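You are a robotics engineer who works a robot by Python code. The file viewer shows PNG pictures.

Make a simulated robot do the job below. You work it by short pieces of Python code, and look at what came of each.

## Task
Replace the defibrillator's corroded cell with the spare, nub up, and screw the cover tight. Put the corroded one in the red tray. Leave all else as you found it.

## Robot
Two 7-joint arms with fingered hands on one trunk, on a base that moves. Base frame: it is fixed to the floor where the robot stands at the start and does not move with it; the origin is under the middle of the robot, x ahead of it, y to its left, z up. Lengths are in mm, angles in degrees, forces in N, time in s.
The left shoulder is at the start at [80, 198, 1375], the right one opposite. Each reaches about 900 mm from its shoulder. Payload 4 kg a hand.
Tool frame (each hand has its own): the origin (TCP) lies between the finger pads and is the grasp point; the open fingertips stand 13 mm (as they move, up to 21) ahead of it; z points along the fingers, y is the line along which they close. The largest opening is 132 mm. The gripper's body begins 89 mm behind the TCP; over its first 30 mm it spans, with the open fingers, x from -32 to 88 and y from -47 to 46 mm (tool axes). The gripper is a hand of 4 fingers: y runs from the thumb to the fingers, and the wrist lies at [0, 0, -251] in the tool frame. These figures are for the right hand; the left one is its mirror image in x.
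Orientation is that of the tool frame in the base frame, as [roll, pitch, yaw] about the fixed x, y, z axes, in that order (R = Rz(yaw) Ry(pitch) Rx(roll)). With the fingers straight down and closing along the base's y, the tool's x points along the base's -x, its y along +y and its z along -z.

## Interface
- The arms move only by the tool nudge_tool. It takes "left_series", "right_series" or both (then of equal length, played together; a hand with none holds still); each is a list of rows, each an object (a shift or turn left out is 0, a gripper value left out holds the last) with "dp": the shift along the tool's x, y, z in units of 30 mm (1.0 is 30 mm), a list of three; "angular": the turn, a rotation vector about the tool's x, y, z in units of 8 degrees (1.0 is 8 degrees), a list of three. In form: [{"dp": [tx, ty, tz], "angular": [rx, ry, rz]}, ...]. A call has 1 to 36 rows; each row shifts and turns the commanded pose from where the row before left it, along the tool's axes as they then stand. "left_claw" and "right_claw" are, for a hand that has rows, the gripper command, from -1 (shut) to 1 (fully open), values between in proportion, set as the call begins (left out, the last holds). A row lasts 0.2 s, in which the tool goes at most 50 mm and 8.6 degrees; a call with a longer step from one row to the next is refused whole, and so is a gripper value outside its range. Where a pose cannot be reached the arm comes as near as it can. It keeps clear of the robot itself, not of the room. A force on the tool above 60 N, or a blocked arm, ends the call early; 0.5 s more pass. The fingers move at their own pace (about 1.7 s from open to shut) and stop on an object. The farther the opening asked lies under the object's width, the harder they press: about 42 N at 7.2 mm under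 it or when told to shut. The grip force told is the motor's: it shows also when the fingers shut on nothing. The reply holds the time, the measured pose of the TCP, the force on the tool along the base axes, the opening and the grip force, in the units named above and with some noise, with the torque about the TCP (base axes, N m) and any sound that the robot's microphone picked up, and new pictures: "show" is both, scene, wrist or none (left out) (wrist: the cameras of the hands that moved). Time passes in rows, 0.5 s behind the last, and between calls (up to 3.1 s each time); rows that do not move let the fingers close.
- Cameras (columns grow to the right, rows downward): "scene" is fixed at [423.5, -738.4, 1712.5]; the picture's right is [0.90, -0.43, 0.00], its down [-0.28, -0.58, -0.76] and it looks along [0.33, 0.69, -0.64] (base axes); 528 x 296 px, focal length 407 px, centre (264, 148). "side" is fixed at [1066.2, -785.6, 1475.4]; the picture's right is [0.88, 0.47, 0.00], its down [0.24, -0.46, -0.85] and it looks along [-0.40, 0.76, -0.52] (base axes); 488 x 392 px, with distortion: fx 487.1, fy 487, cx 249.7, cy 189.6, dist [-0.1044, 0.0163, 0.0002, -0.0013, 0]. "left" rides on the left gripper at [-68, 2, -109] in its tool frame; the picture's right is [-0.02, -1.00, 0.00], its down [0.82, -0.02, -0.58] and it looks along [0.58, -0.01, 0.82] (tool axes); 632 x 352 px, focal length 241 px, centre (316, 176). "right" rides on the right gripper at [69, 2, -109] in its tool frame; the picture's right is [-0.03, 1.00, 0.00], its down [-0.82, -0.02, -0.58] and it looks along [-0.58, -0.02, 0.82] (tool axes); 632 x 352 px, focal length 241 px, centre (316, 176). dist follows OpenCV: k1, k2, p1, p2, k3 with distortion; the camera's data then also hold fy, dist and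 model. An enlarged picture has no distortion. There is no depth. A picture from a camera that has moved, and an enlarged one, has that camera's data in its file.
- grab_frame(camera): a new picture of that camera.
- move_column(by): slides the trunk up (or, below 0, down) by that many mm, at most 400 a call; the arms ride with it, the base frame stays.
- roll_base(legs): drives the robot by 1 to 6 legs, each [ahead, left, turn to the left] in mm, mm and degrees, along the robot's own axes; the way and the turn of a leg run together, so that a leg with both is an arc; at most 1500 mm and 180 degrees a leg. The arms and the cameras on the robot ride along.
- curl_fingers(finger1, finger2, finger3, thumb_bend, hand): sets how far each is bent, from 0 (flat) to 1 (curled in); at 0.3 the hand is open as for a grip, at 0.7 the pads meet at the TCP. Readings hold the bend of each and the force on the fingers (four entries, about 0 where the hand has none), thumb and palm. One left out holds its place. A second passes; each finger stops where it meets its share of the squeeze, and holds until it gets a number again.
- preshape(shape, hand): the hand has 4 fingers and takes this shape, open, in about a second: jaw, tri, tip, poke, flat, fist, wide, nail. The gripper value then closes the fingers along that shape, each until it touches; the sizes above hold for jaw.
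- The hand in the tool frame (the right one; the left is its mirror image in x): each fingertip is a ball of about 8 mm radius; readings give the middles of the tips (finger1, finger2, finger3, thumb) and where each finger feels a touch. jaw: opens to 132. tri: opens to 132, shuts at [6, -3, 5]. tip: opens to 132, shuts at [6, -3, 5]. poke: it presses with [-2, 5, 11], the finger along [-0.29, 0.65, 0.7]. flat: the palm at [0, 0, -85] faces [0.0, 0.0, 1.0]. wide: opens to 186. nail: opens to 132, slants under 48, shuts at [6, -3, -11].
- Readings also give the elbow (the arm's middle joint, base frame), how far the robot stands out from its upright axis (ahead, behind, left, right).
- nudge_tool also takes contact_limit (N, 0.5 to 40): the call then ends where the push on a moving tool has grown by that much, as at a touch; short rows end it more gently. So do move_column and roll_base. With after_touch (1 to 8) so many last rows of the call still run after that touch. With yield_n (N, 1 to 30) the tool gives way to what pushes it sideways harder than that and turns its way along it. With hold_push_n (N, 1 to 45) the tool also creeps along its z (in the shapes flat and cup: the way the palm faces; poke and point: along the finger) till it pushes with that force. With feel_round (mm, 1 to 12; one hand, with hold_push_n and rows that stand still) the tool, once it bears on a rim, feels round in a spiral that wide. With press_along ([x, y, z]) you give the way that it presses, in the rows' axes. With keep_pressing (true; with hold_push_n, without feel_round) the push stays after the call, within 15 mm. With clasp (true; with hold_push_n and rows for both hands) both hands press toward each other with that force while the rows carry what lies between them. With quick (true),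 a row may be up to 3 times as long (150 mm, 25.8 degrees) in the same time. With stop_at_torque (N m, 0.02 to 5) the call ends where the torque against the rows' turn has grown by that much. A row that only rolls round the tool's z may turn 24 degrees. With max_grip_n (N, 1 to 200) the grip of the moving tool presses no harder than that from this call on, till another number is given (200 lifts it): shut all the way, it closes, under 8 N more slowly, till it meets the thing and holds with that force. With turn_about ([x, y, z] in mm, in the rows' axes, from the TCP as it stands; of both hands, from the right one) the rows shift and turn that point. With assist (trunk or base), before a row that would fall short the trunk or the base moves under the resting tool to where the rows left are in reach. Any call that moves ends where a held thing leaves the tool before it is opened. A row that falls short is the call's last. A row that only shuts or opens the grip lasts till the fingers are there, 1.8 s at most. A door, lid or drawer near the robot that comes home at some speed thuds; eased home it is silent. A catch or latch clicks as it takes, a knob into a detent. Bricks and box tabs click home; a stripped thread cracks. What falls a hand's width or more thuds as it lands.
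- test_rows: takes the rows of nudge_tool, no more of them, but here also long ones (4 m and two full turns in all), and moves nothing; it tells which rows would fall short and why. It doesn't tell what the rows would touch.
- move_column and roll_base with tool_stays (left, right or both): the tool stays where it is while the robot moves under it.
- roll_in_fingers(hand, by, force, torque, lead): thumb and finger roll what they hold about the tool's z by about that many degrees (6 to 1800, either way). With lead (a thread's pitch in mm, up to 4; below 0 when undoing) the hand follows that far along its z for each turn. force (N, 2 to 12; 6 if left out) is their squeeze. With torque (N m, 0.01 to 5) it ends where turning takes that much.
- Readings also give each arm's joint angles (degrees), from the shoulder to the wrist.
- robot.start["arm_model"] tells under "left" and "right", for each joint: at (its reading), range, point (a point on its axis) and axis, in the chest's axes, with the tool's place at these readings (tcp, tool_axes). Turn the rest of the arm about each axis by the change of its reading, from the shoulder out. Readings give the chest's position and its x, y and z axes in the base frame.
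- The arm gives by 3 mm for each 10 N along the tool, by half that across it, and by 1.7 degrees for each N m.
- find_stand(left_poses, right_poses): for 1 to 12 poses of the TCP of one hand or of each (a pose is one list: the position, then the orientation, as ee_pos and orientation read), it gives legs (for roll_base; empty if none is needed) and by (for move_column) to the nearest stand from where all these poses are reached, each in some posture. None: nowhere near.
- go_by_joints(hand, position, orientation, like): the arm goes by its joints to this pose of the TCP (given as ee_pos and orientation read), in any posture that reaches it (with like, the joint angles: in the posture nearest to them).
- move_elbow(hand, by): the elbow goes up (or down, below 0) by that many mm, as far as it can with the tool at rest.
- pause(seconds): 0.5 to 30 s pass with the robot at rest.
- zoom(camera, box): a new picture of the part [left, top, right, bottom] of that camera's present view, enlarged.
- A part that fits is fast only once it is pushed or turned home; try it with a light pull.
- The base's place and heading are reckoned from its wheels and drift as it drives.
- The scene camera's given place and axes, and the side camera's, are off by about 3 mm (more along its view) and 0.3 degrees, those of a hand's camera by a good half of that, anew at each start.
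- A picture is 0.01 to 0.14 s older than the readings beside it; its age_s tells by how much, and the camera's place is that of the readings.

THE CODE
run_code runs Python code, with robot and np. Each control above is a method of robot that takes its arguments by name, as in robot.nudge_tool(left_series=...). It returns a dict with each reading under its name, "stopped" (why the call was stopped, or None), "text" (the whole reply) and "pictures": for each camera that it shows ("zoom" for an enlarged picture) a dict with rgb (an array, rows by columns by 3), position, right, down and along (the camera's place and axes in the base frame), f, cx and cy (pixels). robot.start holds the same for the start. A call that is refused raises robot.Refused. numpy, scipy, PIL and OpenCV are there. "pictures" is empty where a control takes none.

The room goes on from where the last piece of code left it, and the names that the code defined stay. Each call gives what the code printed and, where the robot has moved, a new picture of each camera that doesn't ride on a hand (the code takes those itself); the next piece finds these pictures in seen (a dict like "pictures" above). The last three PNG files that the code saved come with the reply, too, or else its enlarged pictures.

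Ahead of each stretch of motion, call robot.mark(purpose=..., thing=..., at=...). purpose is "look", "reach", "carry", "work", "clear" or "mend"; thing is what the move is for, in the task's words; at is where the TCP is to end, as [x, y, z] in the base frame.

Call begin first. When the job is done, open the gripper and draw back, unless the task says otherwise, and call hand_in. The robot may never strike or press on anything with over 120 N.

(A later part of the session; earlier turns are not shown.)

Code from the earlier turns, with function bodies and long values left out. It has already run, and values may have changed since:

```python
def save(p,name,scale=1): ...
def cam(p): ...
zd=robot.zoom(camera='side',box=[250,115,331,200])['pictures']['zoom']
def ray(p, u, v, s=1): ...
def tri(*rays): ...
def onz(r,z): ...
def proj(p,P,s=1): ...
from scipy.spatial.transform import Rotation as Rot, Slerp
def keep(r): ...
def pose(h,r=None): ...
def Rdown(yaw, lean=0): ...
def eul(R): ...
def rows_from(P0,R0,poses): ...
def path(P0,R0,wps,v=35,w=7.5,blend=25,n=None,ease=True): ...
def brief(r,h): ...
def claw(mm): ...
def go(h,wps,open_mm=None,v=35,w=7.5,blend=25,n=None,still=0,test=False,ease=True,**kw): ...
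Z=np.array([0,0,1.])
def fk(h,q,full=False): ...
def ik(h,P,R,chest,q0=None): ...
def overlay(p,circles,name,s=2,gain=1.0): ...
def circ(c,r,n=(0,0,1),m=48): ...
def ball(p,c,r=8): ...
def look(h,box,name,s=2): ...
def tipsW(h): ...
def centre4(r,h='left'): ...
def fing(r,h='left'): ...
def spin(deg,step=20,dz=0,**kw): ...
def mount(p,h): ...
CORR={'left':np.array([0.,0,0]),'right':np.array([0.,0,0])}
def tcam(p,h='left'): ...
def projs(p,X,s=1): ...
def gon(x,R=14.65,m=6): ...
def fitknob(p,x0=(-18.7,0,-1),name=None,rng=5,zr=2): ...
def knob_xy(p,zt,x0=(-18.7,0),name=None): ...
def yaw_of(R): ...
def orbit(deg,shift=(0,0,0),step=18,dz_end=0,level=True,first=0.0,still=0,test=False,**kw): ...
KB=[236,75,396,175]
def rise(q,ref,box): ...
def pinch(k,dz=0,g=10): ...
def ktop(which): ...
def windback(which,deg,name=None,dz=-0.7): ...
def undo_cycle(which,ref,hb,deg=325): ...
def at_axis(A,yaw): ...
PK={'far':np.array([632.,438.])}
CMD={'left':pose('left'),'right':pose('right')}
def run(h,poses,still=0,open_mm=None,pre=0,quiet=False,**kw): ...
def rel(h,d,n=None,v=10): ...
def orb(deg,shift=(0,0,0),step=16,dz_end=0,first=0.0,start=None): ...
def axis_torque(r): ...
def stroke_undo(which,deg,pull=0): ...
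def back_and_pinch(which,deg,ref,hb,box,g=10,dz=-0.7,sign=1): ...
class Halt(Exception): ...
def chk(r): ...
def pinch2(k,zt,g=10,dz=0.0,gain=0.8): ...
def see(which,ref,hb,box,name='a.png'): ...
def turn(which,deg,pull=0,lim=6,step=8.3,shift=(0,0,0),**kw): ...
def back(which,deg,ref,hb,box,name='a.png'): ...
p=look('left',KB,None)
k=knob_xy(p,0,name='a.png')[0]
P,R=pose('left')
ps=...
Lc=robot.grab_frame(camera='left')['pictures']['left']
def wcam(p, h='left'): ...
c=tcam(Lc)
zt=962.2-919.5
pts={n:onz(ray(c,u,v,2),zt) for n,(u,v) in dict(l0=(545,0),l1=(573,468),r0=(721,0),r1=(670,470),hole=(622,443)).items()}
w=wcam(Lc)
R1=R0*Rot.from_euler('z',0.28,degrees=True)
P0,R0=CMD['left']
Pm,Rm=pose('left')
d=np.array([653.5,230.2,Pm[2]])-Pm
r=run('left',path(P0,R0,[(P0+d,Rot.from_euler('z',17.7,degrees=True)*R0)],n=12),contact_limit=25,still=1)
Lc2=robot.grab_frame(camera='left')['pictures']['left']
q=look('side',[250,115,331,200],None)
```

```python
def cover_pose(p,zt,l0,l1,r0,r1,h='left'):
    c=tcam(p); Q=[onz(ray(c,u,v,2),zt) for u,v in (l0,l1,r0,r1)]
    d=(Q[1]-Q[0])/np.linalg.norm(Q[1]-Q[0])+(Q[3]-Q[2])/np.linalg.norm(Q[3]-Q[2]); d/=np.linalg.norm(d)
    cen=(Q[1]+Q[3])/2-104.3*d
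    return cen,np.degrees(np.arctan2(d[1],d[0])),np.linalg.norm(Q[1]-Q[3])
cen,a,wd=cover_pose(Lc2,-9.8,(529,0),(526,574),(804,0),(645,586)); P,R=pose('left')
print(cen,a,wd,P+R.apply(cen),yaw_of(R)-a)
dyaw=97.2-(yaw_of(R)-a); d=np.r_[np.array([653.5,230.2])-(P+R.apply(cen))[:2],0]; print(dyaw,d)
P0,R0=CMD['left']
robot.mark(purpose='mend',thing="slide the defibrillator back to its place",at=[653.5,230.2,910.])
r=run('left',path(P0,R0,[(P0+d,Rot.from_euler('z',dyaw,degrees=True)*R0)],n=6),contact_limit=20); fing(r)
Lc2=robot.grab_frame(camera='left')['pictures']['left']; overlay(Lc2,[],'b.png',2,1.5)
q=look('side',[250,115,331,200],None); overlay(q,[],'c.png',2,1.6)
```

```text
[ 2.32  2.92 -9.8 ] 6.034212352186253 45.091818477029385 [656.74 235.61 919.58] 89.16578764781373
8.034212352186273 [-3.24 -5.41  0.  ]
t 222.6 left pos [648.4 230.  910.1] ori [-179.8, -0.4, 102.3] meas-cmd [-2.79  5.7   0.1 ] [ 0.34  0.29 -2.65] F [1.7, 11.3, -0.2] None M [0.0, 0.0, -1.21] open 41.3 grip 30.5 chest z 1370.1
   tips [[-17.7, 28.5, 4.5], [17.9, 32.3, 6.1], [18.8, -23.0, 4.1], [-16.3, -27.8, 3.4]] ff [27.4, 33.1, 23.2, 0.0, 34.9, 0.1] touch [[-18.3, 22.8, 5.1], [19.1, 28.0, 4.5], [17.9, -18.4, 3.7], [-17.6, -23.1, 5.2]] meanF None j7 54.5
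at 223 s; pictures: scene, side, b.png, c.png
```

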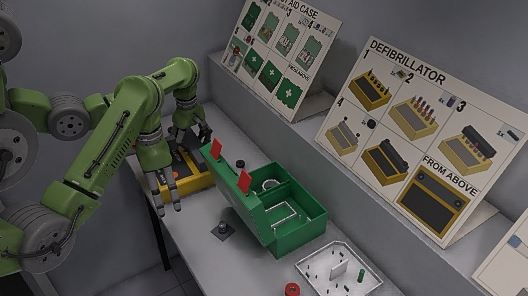

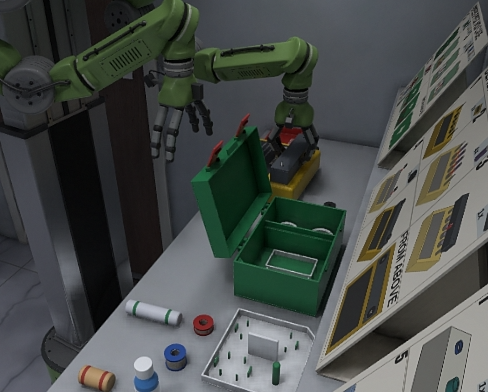

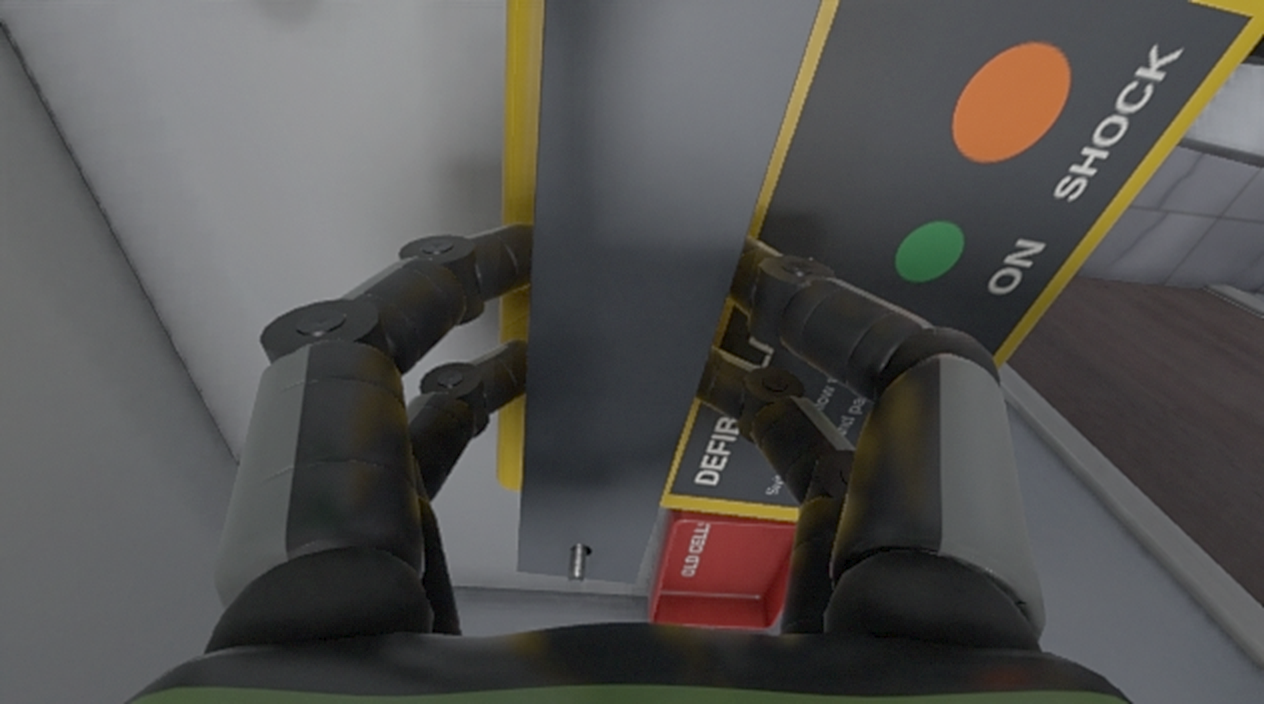

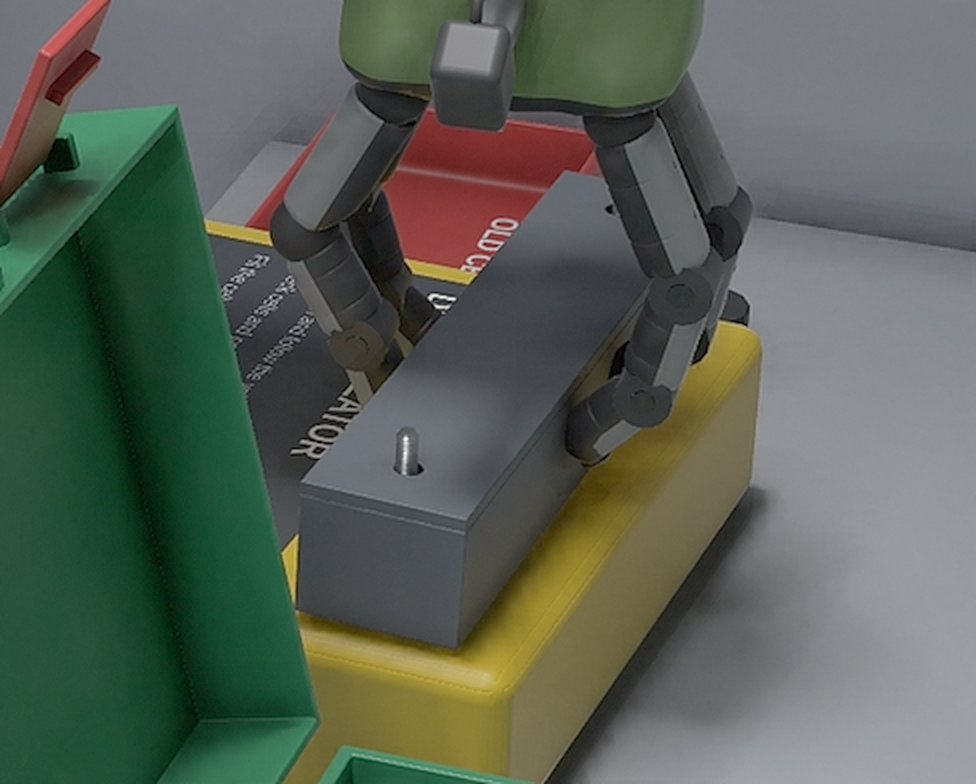

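```python
cen,a,wd=cover_pose(Lc2,-9.5,(543,0),(518,571),(820,0),(637,584)); P,R=pose('left')
Cw=P+R.apply(cen); yw=yaw_of(R)-a; print(cen,a,wd,Cw,yw)
P0,R0=CMD['left']
tgt=np.r_[Cw[:2],P0[2]]+[0.9,-0.5,0]-Rdown(yw).apply([1.5,0.5,0])
robot.mark(purpose='work',thing="ease the load off the cover before lifting it",at=tgt.tolist())
r=run('left',path(P0,R0,[(tgt,Rot.from_euler('z',yw-0.38-0.4-yaw_of(R0),degrees=True)*R0)],n=4),still=2); fing(r)
Lc2=robot.grab_frame(camera='left')['pictures']['left']; overlay(Lc2,[],'b.png',2,1.5)
q=look('side',[250,115,331,200],None); overlay(q,[],'c.png',2,1.6)
```

```text
[ 1.59  2.64 -9.5 ] 7.826785879215224 44.98535379603765 [650.69 232.06 919.6 ] 94.47321412078479
t 224.3 left pos [651.2 232.2 911.3] ori [-179.8, -0.1, 94.8] meas-cmd [-0.01  2.17  1.3 ] [0.08 0.21 1.11] F [1.9, -0.3, -0.2] [2.83, 1.37, -0.26] M [-0.02, -0.01, 0.63] open 40.9 grip 29.9 chest z 1370.5
   tips [[-17.7, 28.5, 4.5], [17.1, 28.7, 4.8], [18.8, -26.0, 5.5], [-20.0, -27.0, 3.4]] ff [30.6, 28.0, 28.3, 0.0, 28.0, 0.1] touch [[-18.0, 23.3, 5.6], [19.0, 24.0, 4.5], [18.2, -22.3, 4.9], [-20.4, -22.4, 3.7]] meanF [2.83, 1.37, -0.26] j7 46.4
at 224 s; pictures: scene, side, b.png, c.png
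```

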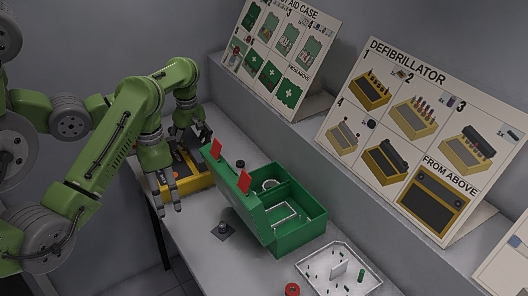

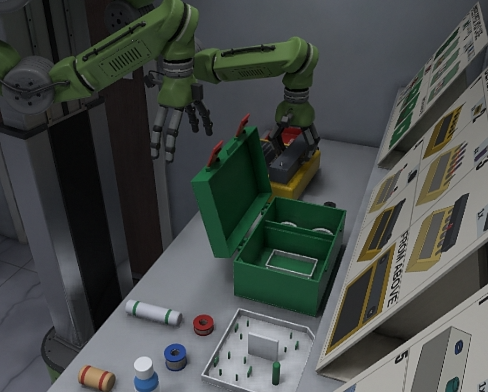

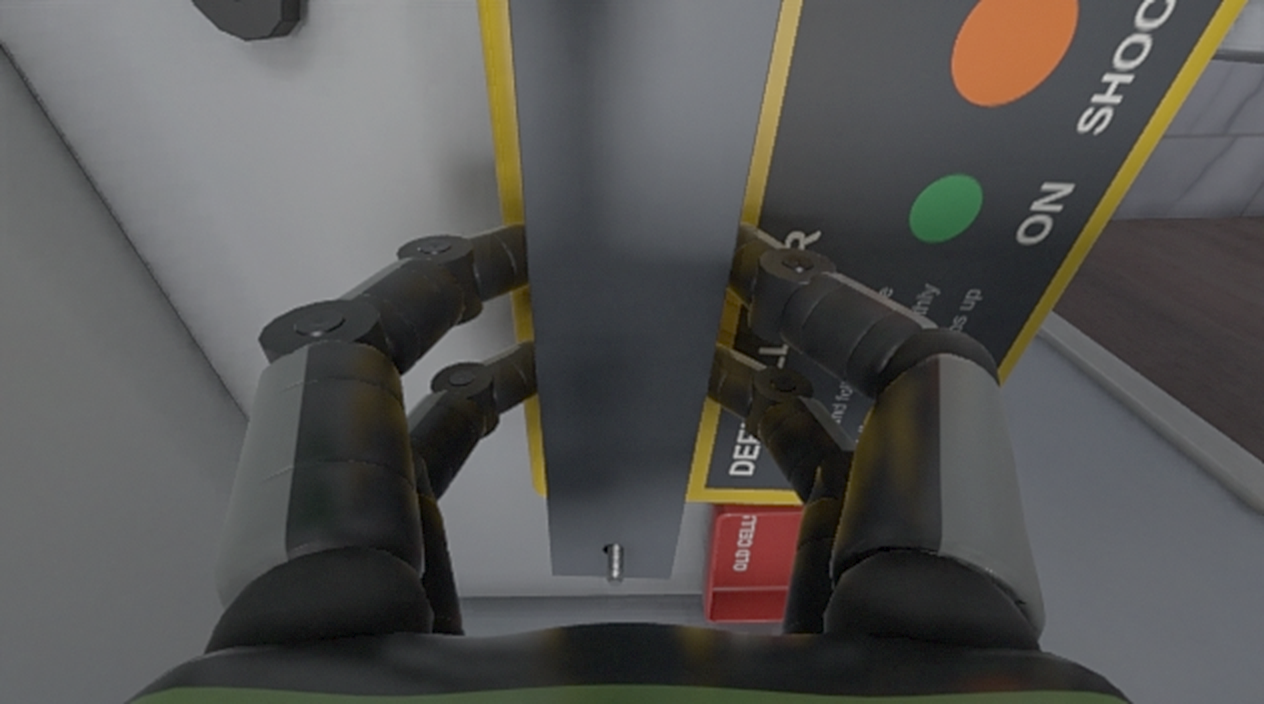

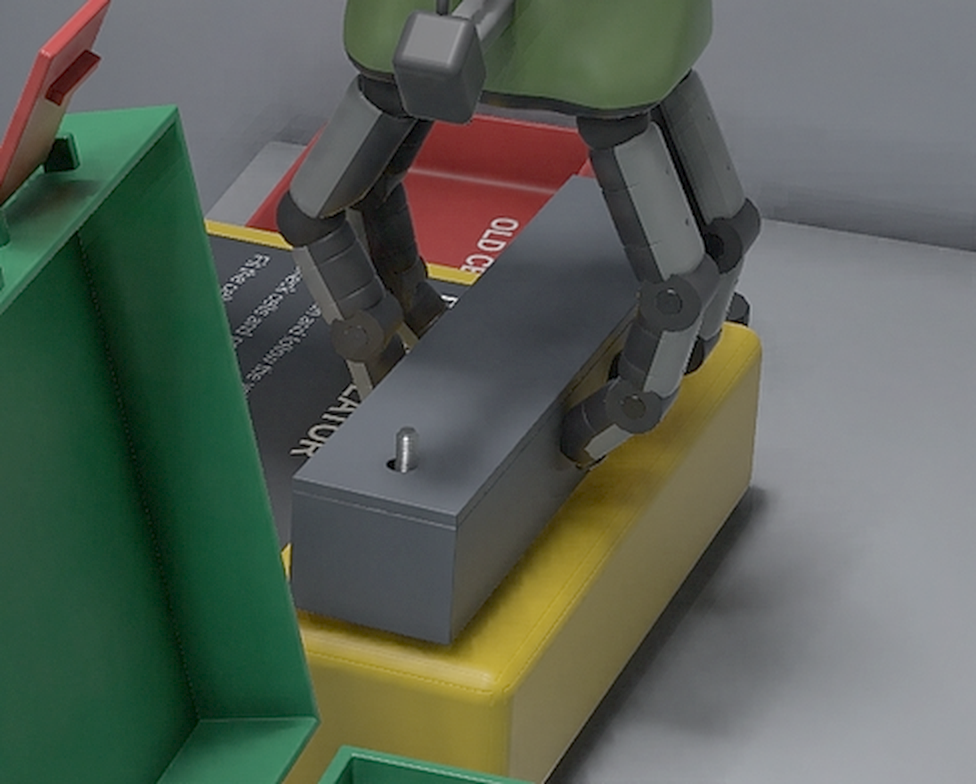

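```python
robot.mark(purpose='carry',thing="lift the cover off",at=[651.,232.,972.])
P0,R0=CMD['left']; R1=Rot.from_euler('z',2.7,degrees=True)*R0
r=run('left',[(P0+[0.5,0.2,0.3],R1)],still=1,max_grip_n=20); fing(r)
if abs(r['left_moment'][2])<0.2:
    P0,R0=CMD['left']
    r=run('left',path(P0,R0,[(P0+Z*18,R0)],v=5),contact_limit=5); fing(r)
Lc2=robot.grab_frame(camera='left')['pictures']['left']; overlay(Lc2,[],'b.png',2,1.5)
q=look('side',[250,115,331,200],None); overlay(q,[],'c.png',2,1.6)
```

```text
t 225.2 left pos [652.1 231.2 909.7] ori [-179.7, -0.2, 96.4] meas-cmd [ 0.39  0.97 -0.6 ] [0.17 0.32 0.01] F [1.5, 1.5, -0.4] None M [0.0, 0.0, 0.14] open 41.2 grip 20.6 chest z 1370.5
   tips [[-17.7, 28.5, 4.5], [17.1, 28.7, 4.8], [18.8, -26.0, 5.5], [-19.1, -28.0, 5.0]] ff [20.6, 22.0, 19.3, 0.1, 21.3, 0.0] touch [[-17.8, 22.7, 5.7], [18.9, 25.0, 4.5], [17.9, -21.2, 5.5], [-19.5, -23.0, 5.3]] meanF None j7 48.2
t 226.9 left pos [650.7 229.9 928.4] ori [-179.9, -0.1, 96.1] meas-cmd [-1.01 -0.33  0.1 ] [ 0.09  0.11 -0.29] F [0.4, 0.0, 0.2] None M [0.0, -0.01, 0.01] open 41.0 grip 20.1 chest z 1370.5
   tips [[-17.7, 27.0, 5.0], [17.1, 28.7, 4.8], [17.8, -27.3, 5.0], [-20.0, -28.0, 5.9]] ff [17.9, 19.9, 17.5, 0.1, 20.5, 0.1] touch [[-18.9, 21.6, 5.0], [18.3, 23.9, 4.7], [17.7, -22.4, 4.7], [-19.4, -24.0, 4.8]] meanF None j7 50.0
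at 227 s; pictures: scene, side, b.png, c.png
```

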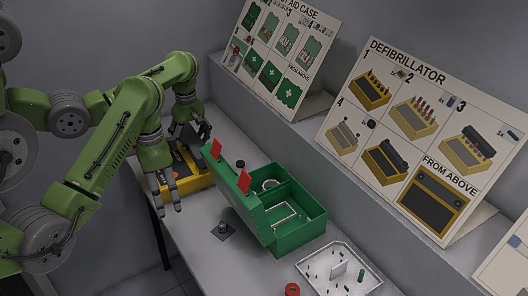

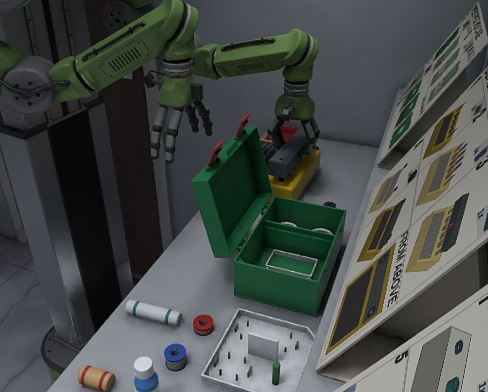

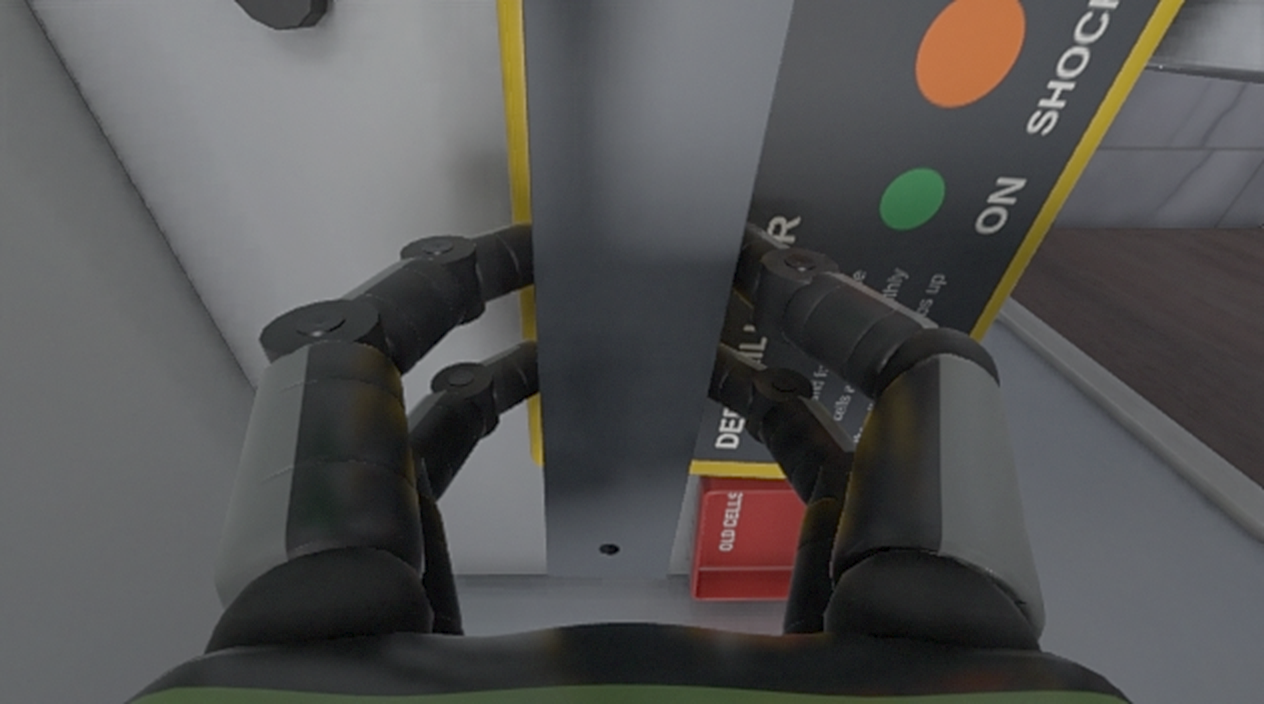

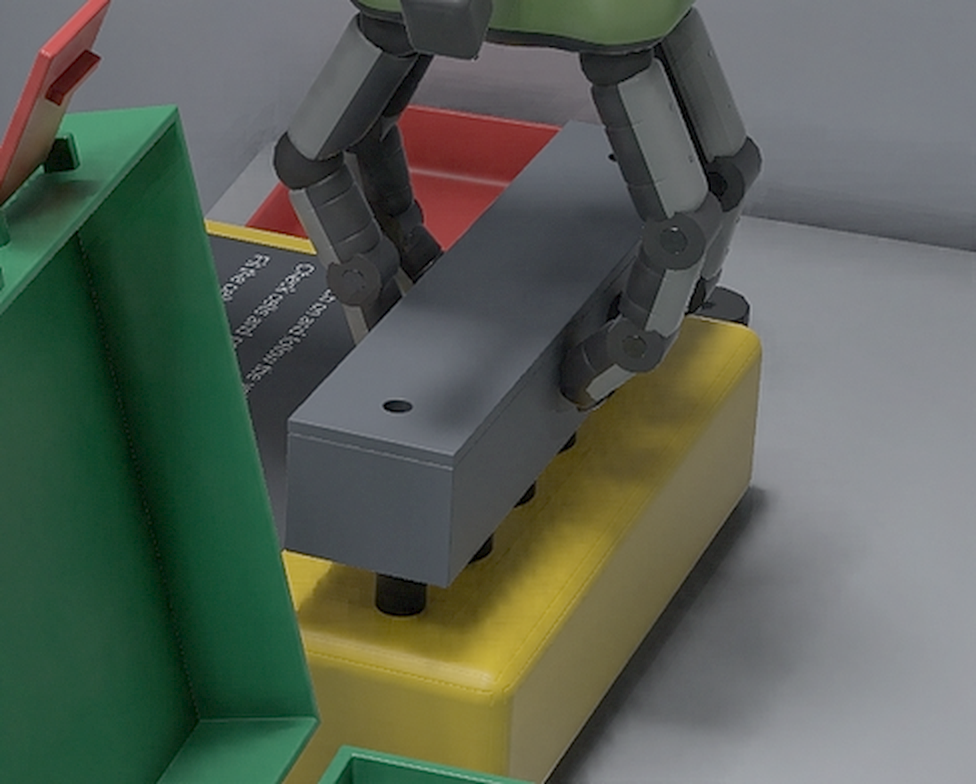

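```python
COVON=(CMD['left'][0]-Z*18,CMD['left'][1]); COVONM=pose('left')
robot.mark(purpose='carry',thing="the cover, to the table",at=[757.,375.,850.])
P0,R0=CMD['left']
ps=path(P0,R0,[(P0+Z*56,R0),([757,375,P0[2]+52],R0),([757,375,858],R0)],v=24,blend=14)
print(np.array([p[0] for p in ps]))
r=chk(run('left',ps))
r=run('left',rel('left',[0,0,14],n=7),contact_limit=3); fing(r)
Lc3=robot.grab_frame(camera='left')['pictures']['left']; overlay(Lc3,[],'b.png',2,1.5)
q=look('side',[255,125,336,190],None); overlay(q,[],'c.png',2,1.4); Q1=q
Q2=look('scene',[160,120,248,170],None); overlay(Q2,[],'a.png',2,1.4)
```

```text
[[651.71 230.23 936.73]
 [651.71 230.23 954.19]
 [652.29 231.03 976.65]
 [661.95 244.32 983.91]
 [675.73 263.26 983.39]
 [689.51 282.21 982.86]
 [703.29 301.16 982.34]
 [717.07 320.1  981.82]
 [730.85 339.05 981.29]
 [744.63 358.   980.77]
 [755.57 373.04 975.51]
 [757.   375.   953.79]
 [757.   375.   930.3 ]
 [757.   375.   906.8 ]
 [757.   375.   883.3 ]
 [757.   375.   865.83]
 [757.   375.   858.  ]]
t 230.8 left pos [756.4 376.2 858.7] ori [-179.8, -0.1, 96.3] meas-cmd [-0.6  1.2  0.7] [ 0.08  0.21 -0.09] F [-0.5, 0.2, -0.3] None M [0.01, -0.02, -0.01] open 41.0 grip 20.0 chest z 1370.5
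t 232.6 left pos [757.1 375.9 848.9] ori [-179.8, -0.2, 96.3] meas-cmd [0. 0. 0.] [0. 0. 0.] F [-0.1, -0.1, 0.2] None M [0.04, 0.02, -0.01] open 41.0 grip 19.7 chest z 1370.5
   > stopped in row 6 (left hand): the force on the tool changed by as much as was asked; the commanded pose now lies on the row's line, as far along as the tool got
   tips [[-17.7, 27.0, 5.0], [17.1, 28.7, 4.8], [17.8, -27.3, 5.0], [-18.4, -28.2, 4.5]] ff [17.4, 20.7, 18.2, 0.0, 19.6, 0.1] touch [[-18.2, 22.3, 4.6], [19.1, 24.3, 4.9], [18.4, -22.2, 4.4], [-18.9, -23.6, 5.0]] meanF None j7 20.0
at 233 s; pictures: scene, side, b.png, c.png, a.png
```

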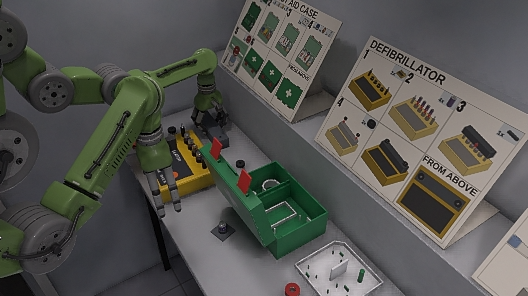

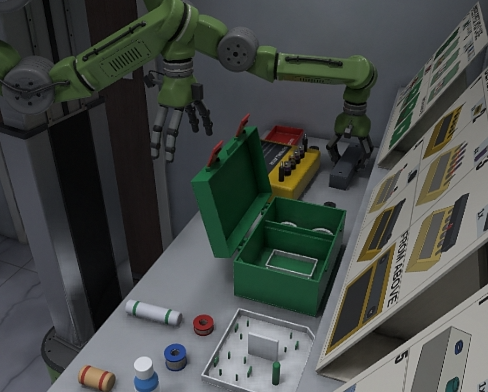

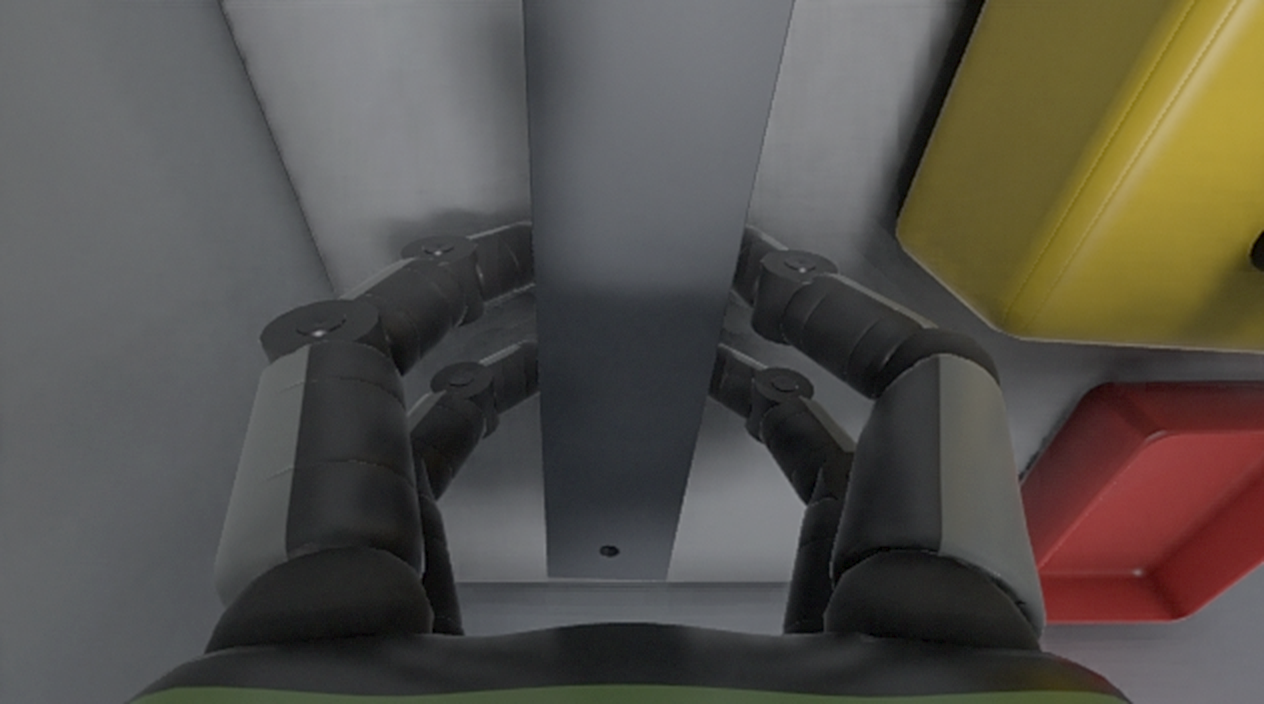

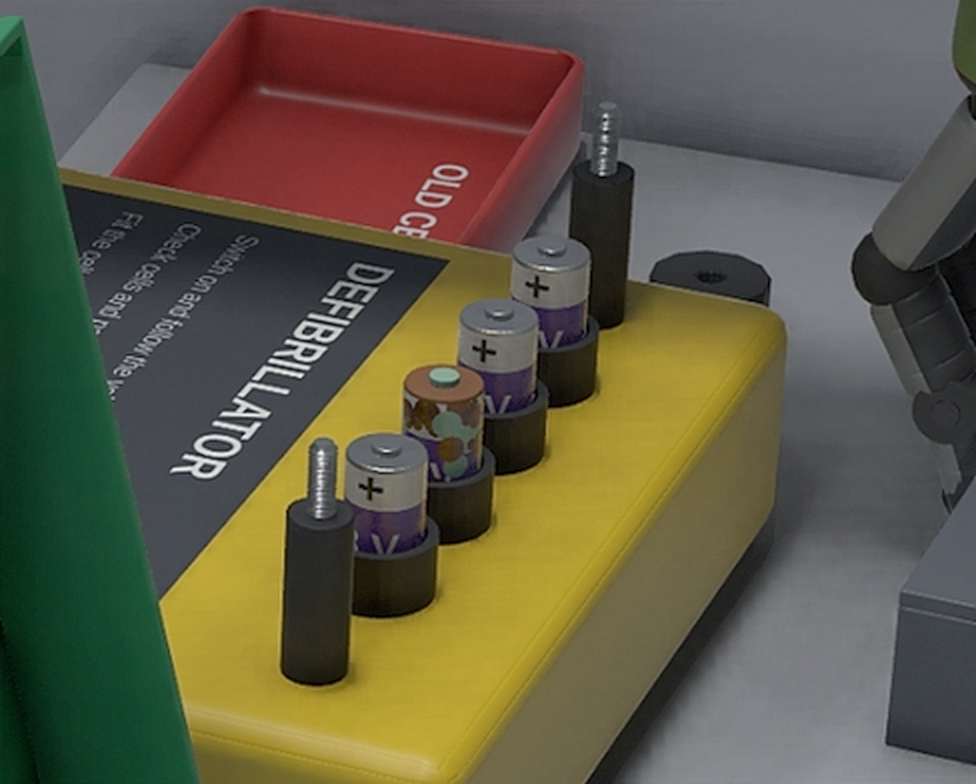

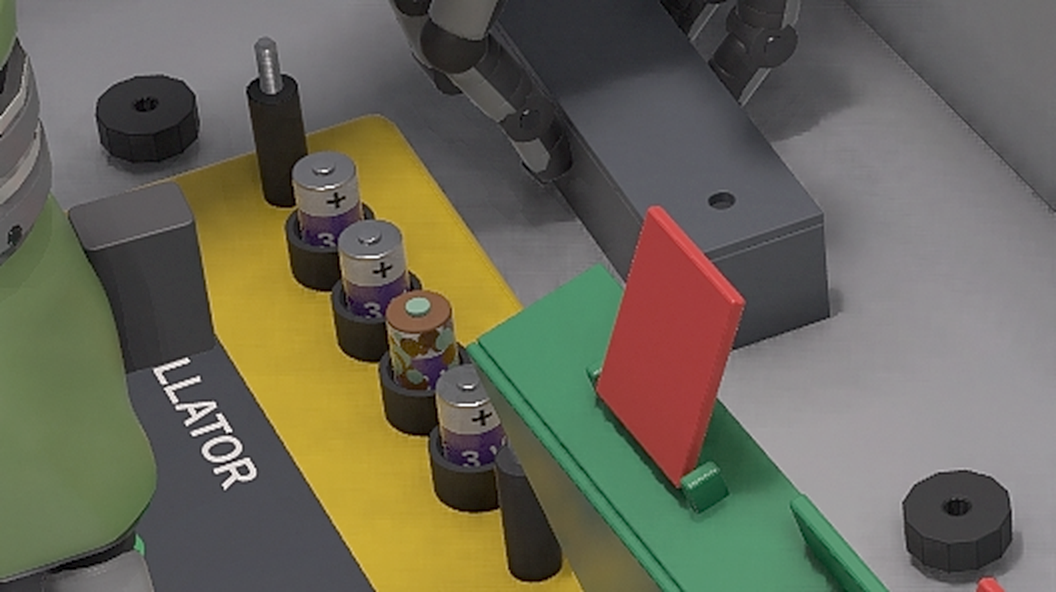

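```python
COVPK=pose('left'); LcPK=Lc3
for n,a,b in (('near stud',(322,443),None),('c1',(386,450),(464,384)),('bad',(445,377),(419,306)),('c3',(498,314),(370,238)),('c4',(550,250),(324,171)),('far stud',(607,106),(264,41))):
    z=932 if 'stud' in n else 915
    print(n,onz(ray(Q1,*a,2),z)+[2,-5.8,0], tri(ray(Q1,*a,2),ray(Q2,*b,2)) if b else '')
robot.mark(purpose='clear',thing="the cover on the table",at=[757.,376.,900.])
r=run('left',[],still=1,open_mm=62)
Lc3=robot.grab_frame(camera='left')['pictures']['left']; overlay(Lc3,[],'b.png',2,1.5)
BAD=onz(ray(Q1,445,377,2),915)+[2,-5.8,0]
robot.mark(purpose='reach',thing="the corroded cell",at=at_axis([*BAD[:2],911],94)[0].tolist())
P0,R0=CMD['left']
ps=path(P0,R0,[(P0+Z*60,R0),(P0+[-25,-25,120],R0),at_axis([*(BAD[:2]+[8,10]),968],94),at_axis([*BAD[:2],945],94)],v=26,blend=16)
print(np.array([p[0] for p in ps]))
r=chk(run('left',ps[:5]+[]) if False else run('left',ps,still=1))
Lb=look('left',[206,30,426,230],None); overlay(Lb,[],'a.png',2,1.5)
```

```text
near stud [657.53 146.87 932.  ] 
c1 [657.47 179.57 915.  ] (array([649.96, 194.57, 906.62]), [2.8, 2.8])
bad [655.11 214.84 915.  ] (array([648.85, 227.29, 908.37]), [2.7, 2.7])
c3 [653.37 246.84 915.  ] (array([646.33, 261.39, 907.3 ]), [2.8, 2.8])
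c4 [651.18 280.52 915.  ] (array([644.15, 294.96, 907.24]), [3.1, 3.1])
far stud [646.97 320.58 932.  ] (array([641.26, 332.49, 926.27]), [2.6, 2.6])
t 233.8 left pos [757.  376.1 847.7] ori [-179.8, -0.1, 96.3] meas-cmd [-0.1  0.2 -1.2] [-0.1  -0.01 -0.  ] F [-0.4, -0.7, 0.3] [0.02, -0.08, 0.44] M [-0.04, -0.02, 0.01] open 61.2 grip 0.0 chest z 1370.5
[[757.1  375.9  858.03]
 [757.1  375.9  876.94]
 [756.6  375.4  902.18]
 [750.32 369.12 925.16]
 [741.21 360.01 947.03]
 [731.06 348.6  965.71]
 [717.91 329.1  968.72]
 [704.07 307.85 968.54]
 [690.23 286.6  968.36]
 [676.39 265.34 968.19]
 [663.35 245.61 965.06]
 [656.44 236.25 952.48]
 [653.84 233.   945.  ]]
t 236.9 left pos [653.5 232.4 945.9] ori [179.9, 0.3, 93.9] meas-cmd [-0.34 -0.6   0.9 ] [-0.29 -0.12 -0.1 ] F [0.4, 0.2, 0.0] None M [-0.01, -0.03, 0.01] open 61.8 grip 0.1 chest z 1367.9
at 237 s; pictures: scene, side, b.png, a.png
```

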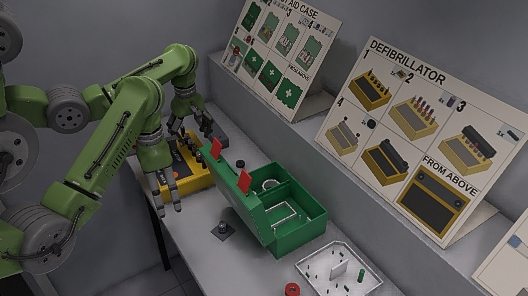

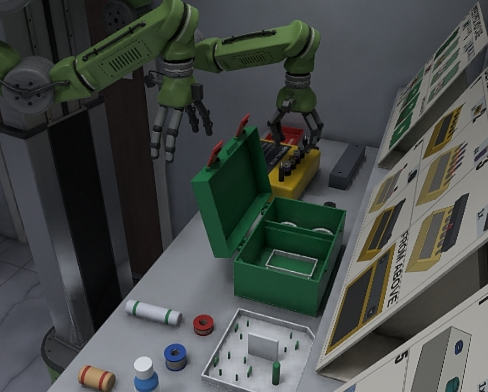

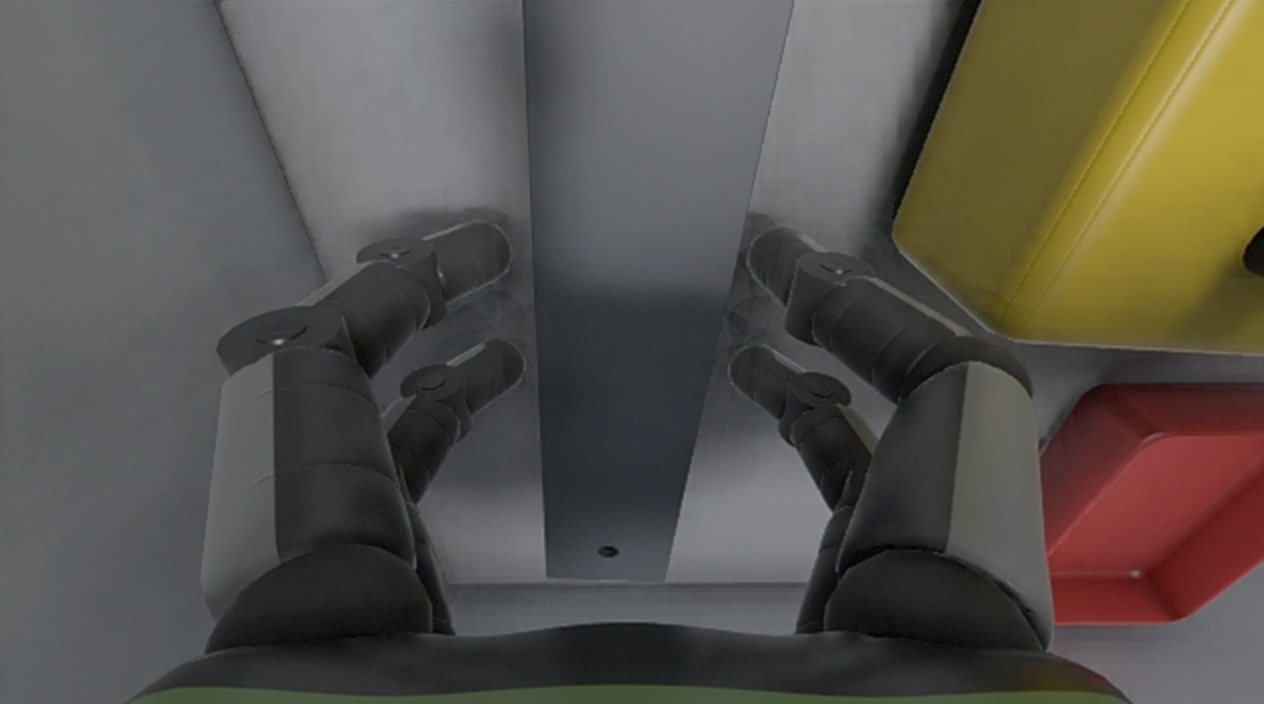

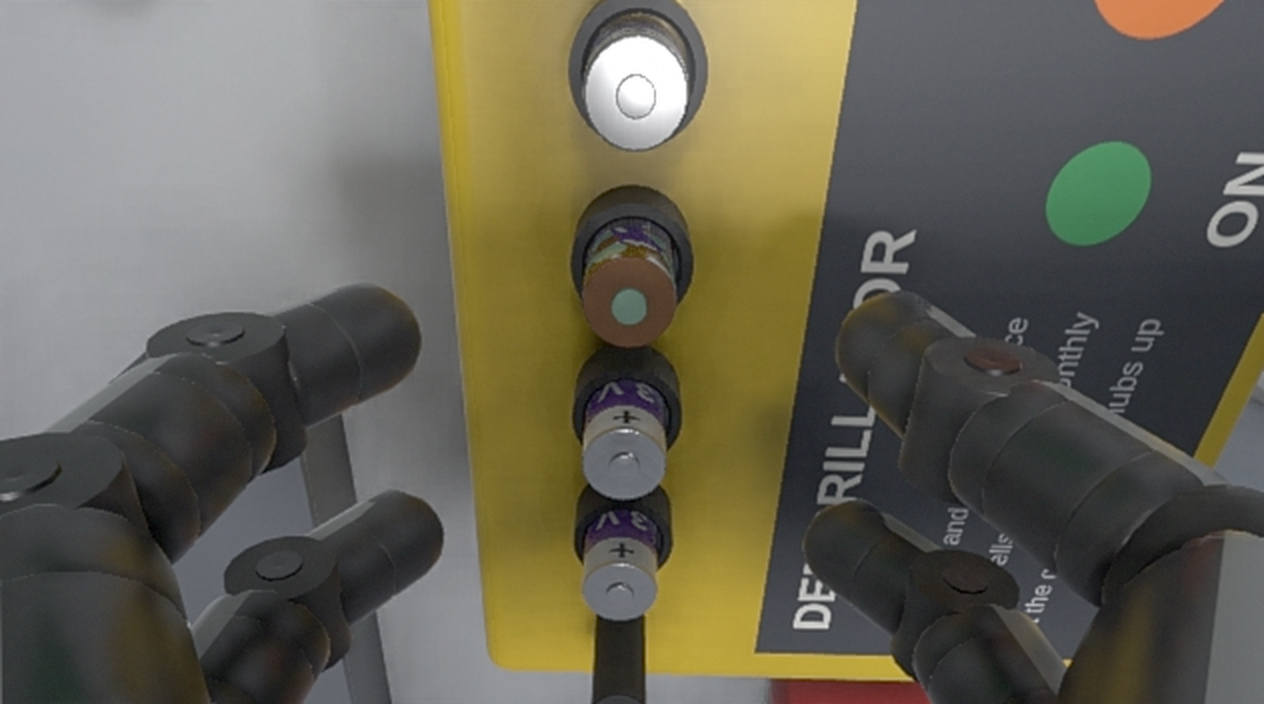

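```python
c=tcam(Lb); P,R=pose('left'); w=wcam(Lb)
for z in (912,914,916):
    print(z,[onz(ray(c,u,v,2),P[2]-z).round(1).tolist() for u,v in ((636,96),(629,307),(624,462),(619,591))])
def scam(p):
    q=dict(p); q['position']=np.array(p['position'])+[2,-5.8,0]; return q
for n,a,b in (('c1',(386,450),(636,96)),('bad',(445,377),(629,307)),('c3',(498,314),(624,462)),('c4',(550,250),(619,591))):
    print(n,tri(ray(scam(Q1),*a,2),ray(w,*b,2)))
# sizes
z=P[2]-912.5
print('cell dia',np.linalg.norm(onz(ray(c,583,303,2),z)-onz(ray(c,677,305,2),z)))
z=P[2]-893
print('socket od',np.linalg.norm(onz(ray(c,572,257,2),z)-onz(ray(c,693,260,2),z)))
```

```text
912 [[-46.5, -0.3, 33.9], [-12.9, -0.0, 33.9], [19.0, 0.3, 33.9], [52.3, 0.7, 33.9]]
914 [[-46.8, -0.3, 31.9], [-13.7, -0.0, 31.9], [17.8, 0.3, 31.9], [50.6, 0.7, 31.9]]
916 [[-47.1, -0.3, 29.9], [-14.4, 0.0, 29.9], [16.6, 0.3, 29.9], [48.9, 0.7, 29.9]]
c1 (array([655.87, 184.33, 912.36]), [0.4, 0.4])
bad (array([654.19, 217.25, 913.69]), [0.1, 0.1])
c3 (array([652.53, 248.42, 914.04]), [0.2, 0.2])
c4 (array([650.89, 280.32, 914.86]), [0.4, 0.4])
cell dia 16.397517295468766
socket od 23.255838197762564
at 237 s; pictures: none, as the robot has not moved
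```

```python
P0,R0=CMD['left']
robot.mark(purpose='reach',thing="the corroded cell",at=[653.2,237.,910.7])
r=chk(run('left',path(P0,R0,[(P0+R0.apply([4.7,0,14]),R0),(P0+R0.apply([4.7,0,35]),R0)],v=9,blend=4),open_mm=36,contact_limit=3,max_grip_n=8)); fing(r); print(r['left_bend'])
CB=[256,85,376,165]
p=look('left',CB,None); overlay(p,[],'a.png',2,1.5); Lb2=p
q=look('side',[255,125,336,190],None); overlay(q,[],'b.png',2,1.4)
```

```text
t 238.8 left pos [652.6 236.7 910.6] ori [180.0, 0.3, 93.9] meas-cmd [-0.91 -0.99  0.6 ] [-0.3  -0.02 -0.1 ] F [-0.3, -0.1, -0.1] None M [0.02, 0.0, 0.02] open 36.8 grip 0.0 chest z 1367.9
   tips [[-16.9, 25.2, 5.0], [17.8, 25.6, 5.1], [18.7, -25.4, 5.0], [-18.1, -26.7, 4.7]] ff [0.0, 0.1, 0.0, 0.1, 0.0, 0.1] touch None meanF None j7 43.1
[0.59, 0.59, 0.6, 0.59]
at 239 s; pictures: scene, side, a.png, b.png
```

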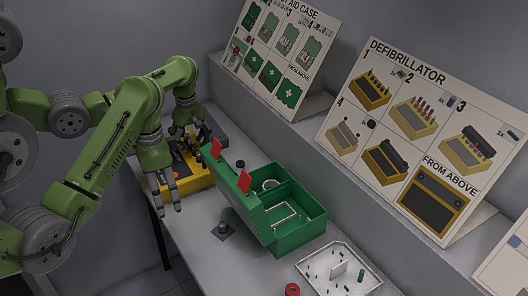

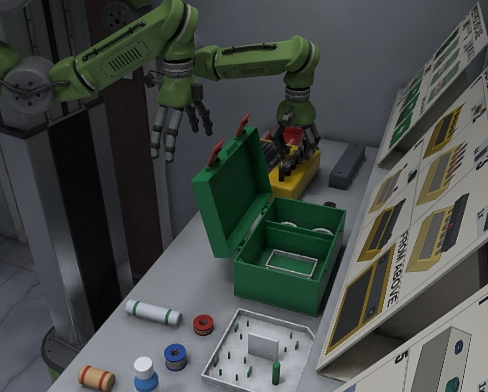

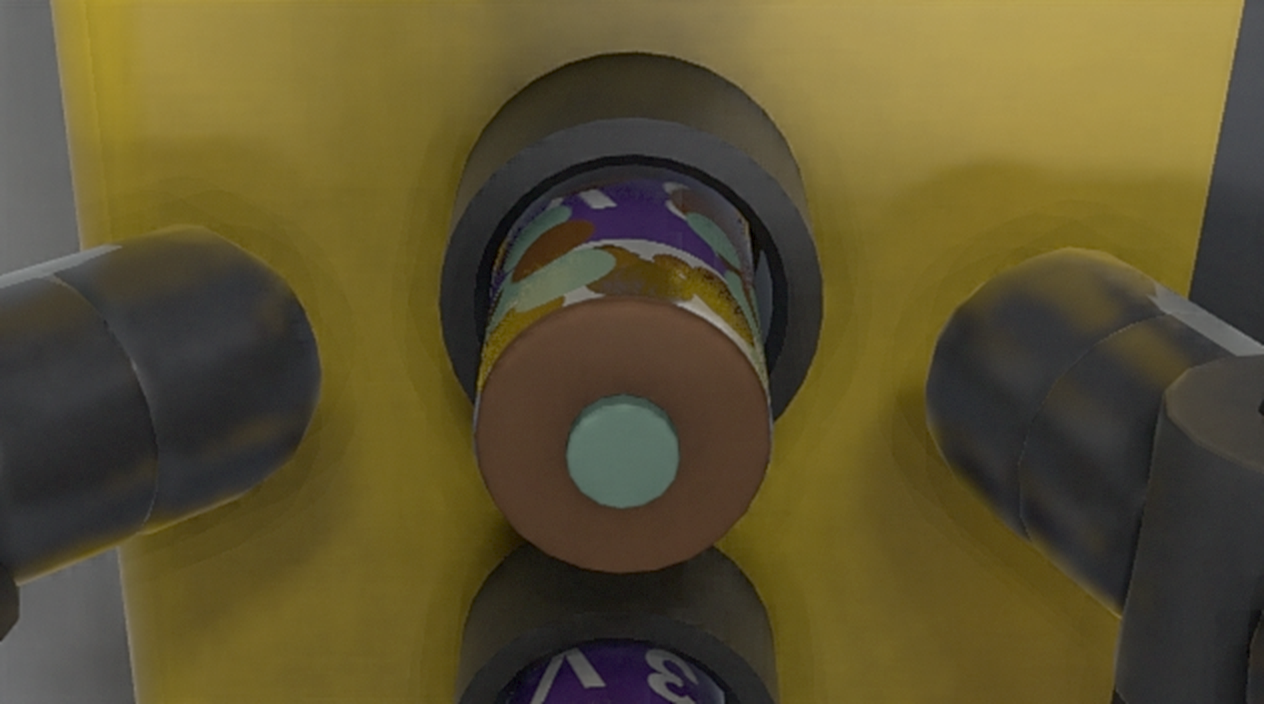

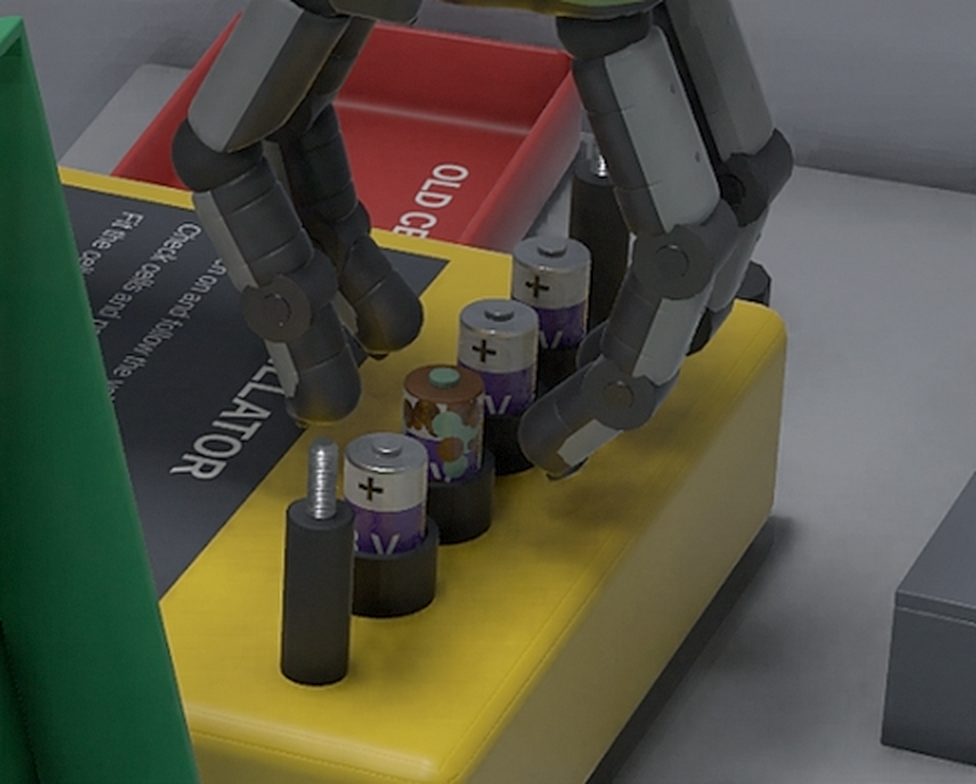

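```python
c=tcam(Lb2); print('nub',onz(ray(c,623,452,2),-3.2),'top',onz(ray(c,623,435,2),-2),'rim',onz(ray(c,632,300,2),17.5), 'rim od',np.linalg.norm(onz(ray(c,441,300,2),17.5)-onz(ray(c,823,300,2),17.5)),'id',np.linalg.norm(onz(ray(c,477,300,2),17.5)-onz(ray(c,787,300,2),17.5)))
print(tri(ray(wcam(Lb2),623,452,2),ray(wcam(Lb),629,307,2)))
robot.mark(purpose='work',thing="pinch the corroded cell",at=pose('left')[0].tolist())
r=keep(robot.curl_fingers(finger1=0.72,thumb_bend=0.72,hand='left')); brief(r,'left'); fing(r); print(r['left_bend'])
p=look('left',CB,None); overlay(p,[],'a.png',2,1.5)
```

```text
nub [-17.85   0.04  -3.2 ] top [-18.29   0.05  -2.  ] rim [-18.21  -0.46  17.5 ] rim od 23.837658794710872 id 19.344696901415908
(array([655.07, 207.5 , 938.95]), [0.1, 0.1])
t 240.0 stop: None | left pos [652.1, 235.7, 908.8] ori [180.0, 0.3, 93.8] F [-2.7, -0.5, 1.0] M [-0.01, 0.05, -0.06] open 14.7 grip 2.7
   tips [[-18.3, 17.9, 6.1], [17.8, 25.6, 5.1], [18.7, -25.4, 5.0], [-17.8, -11.7, 6.4]] ff [1.1, 0.0, 0.1, 0.1, 3.7, 0.1] touch [[-17.9, 11.4, 5.1], None, None, [-18.5, -6.2, 6.4]] meanF [-0.45, 0.07, 0.16] j7 43.0
[0.64, 0.59, 0.6, 0.68]
at 240 s; pictures: scene, side, a.png
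```

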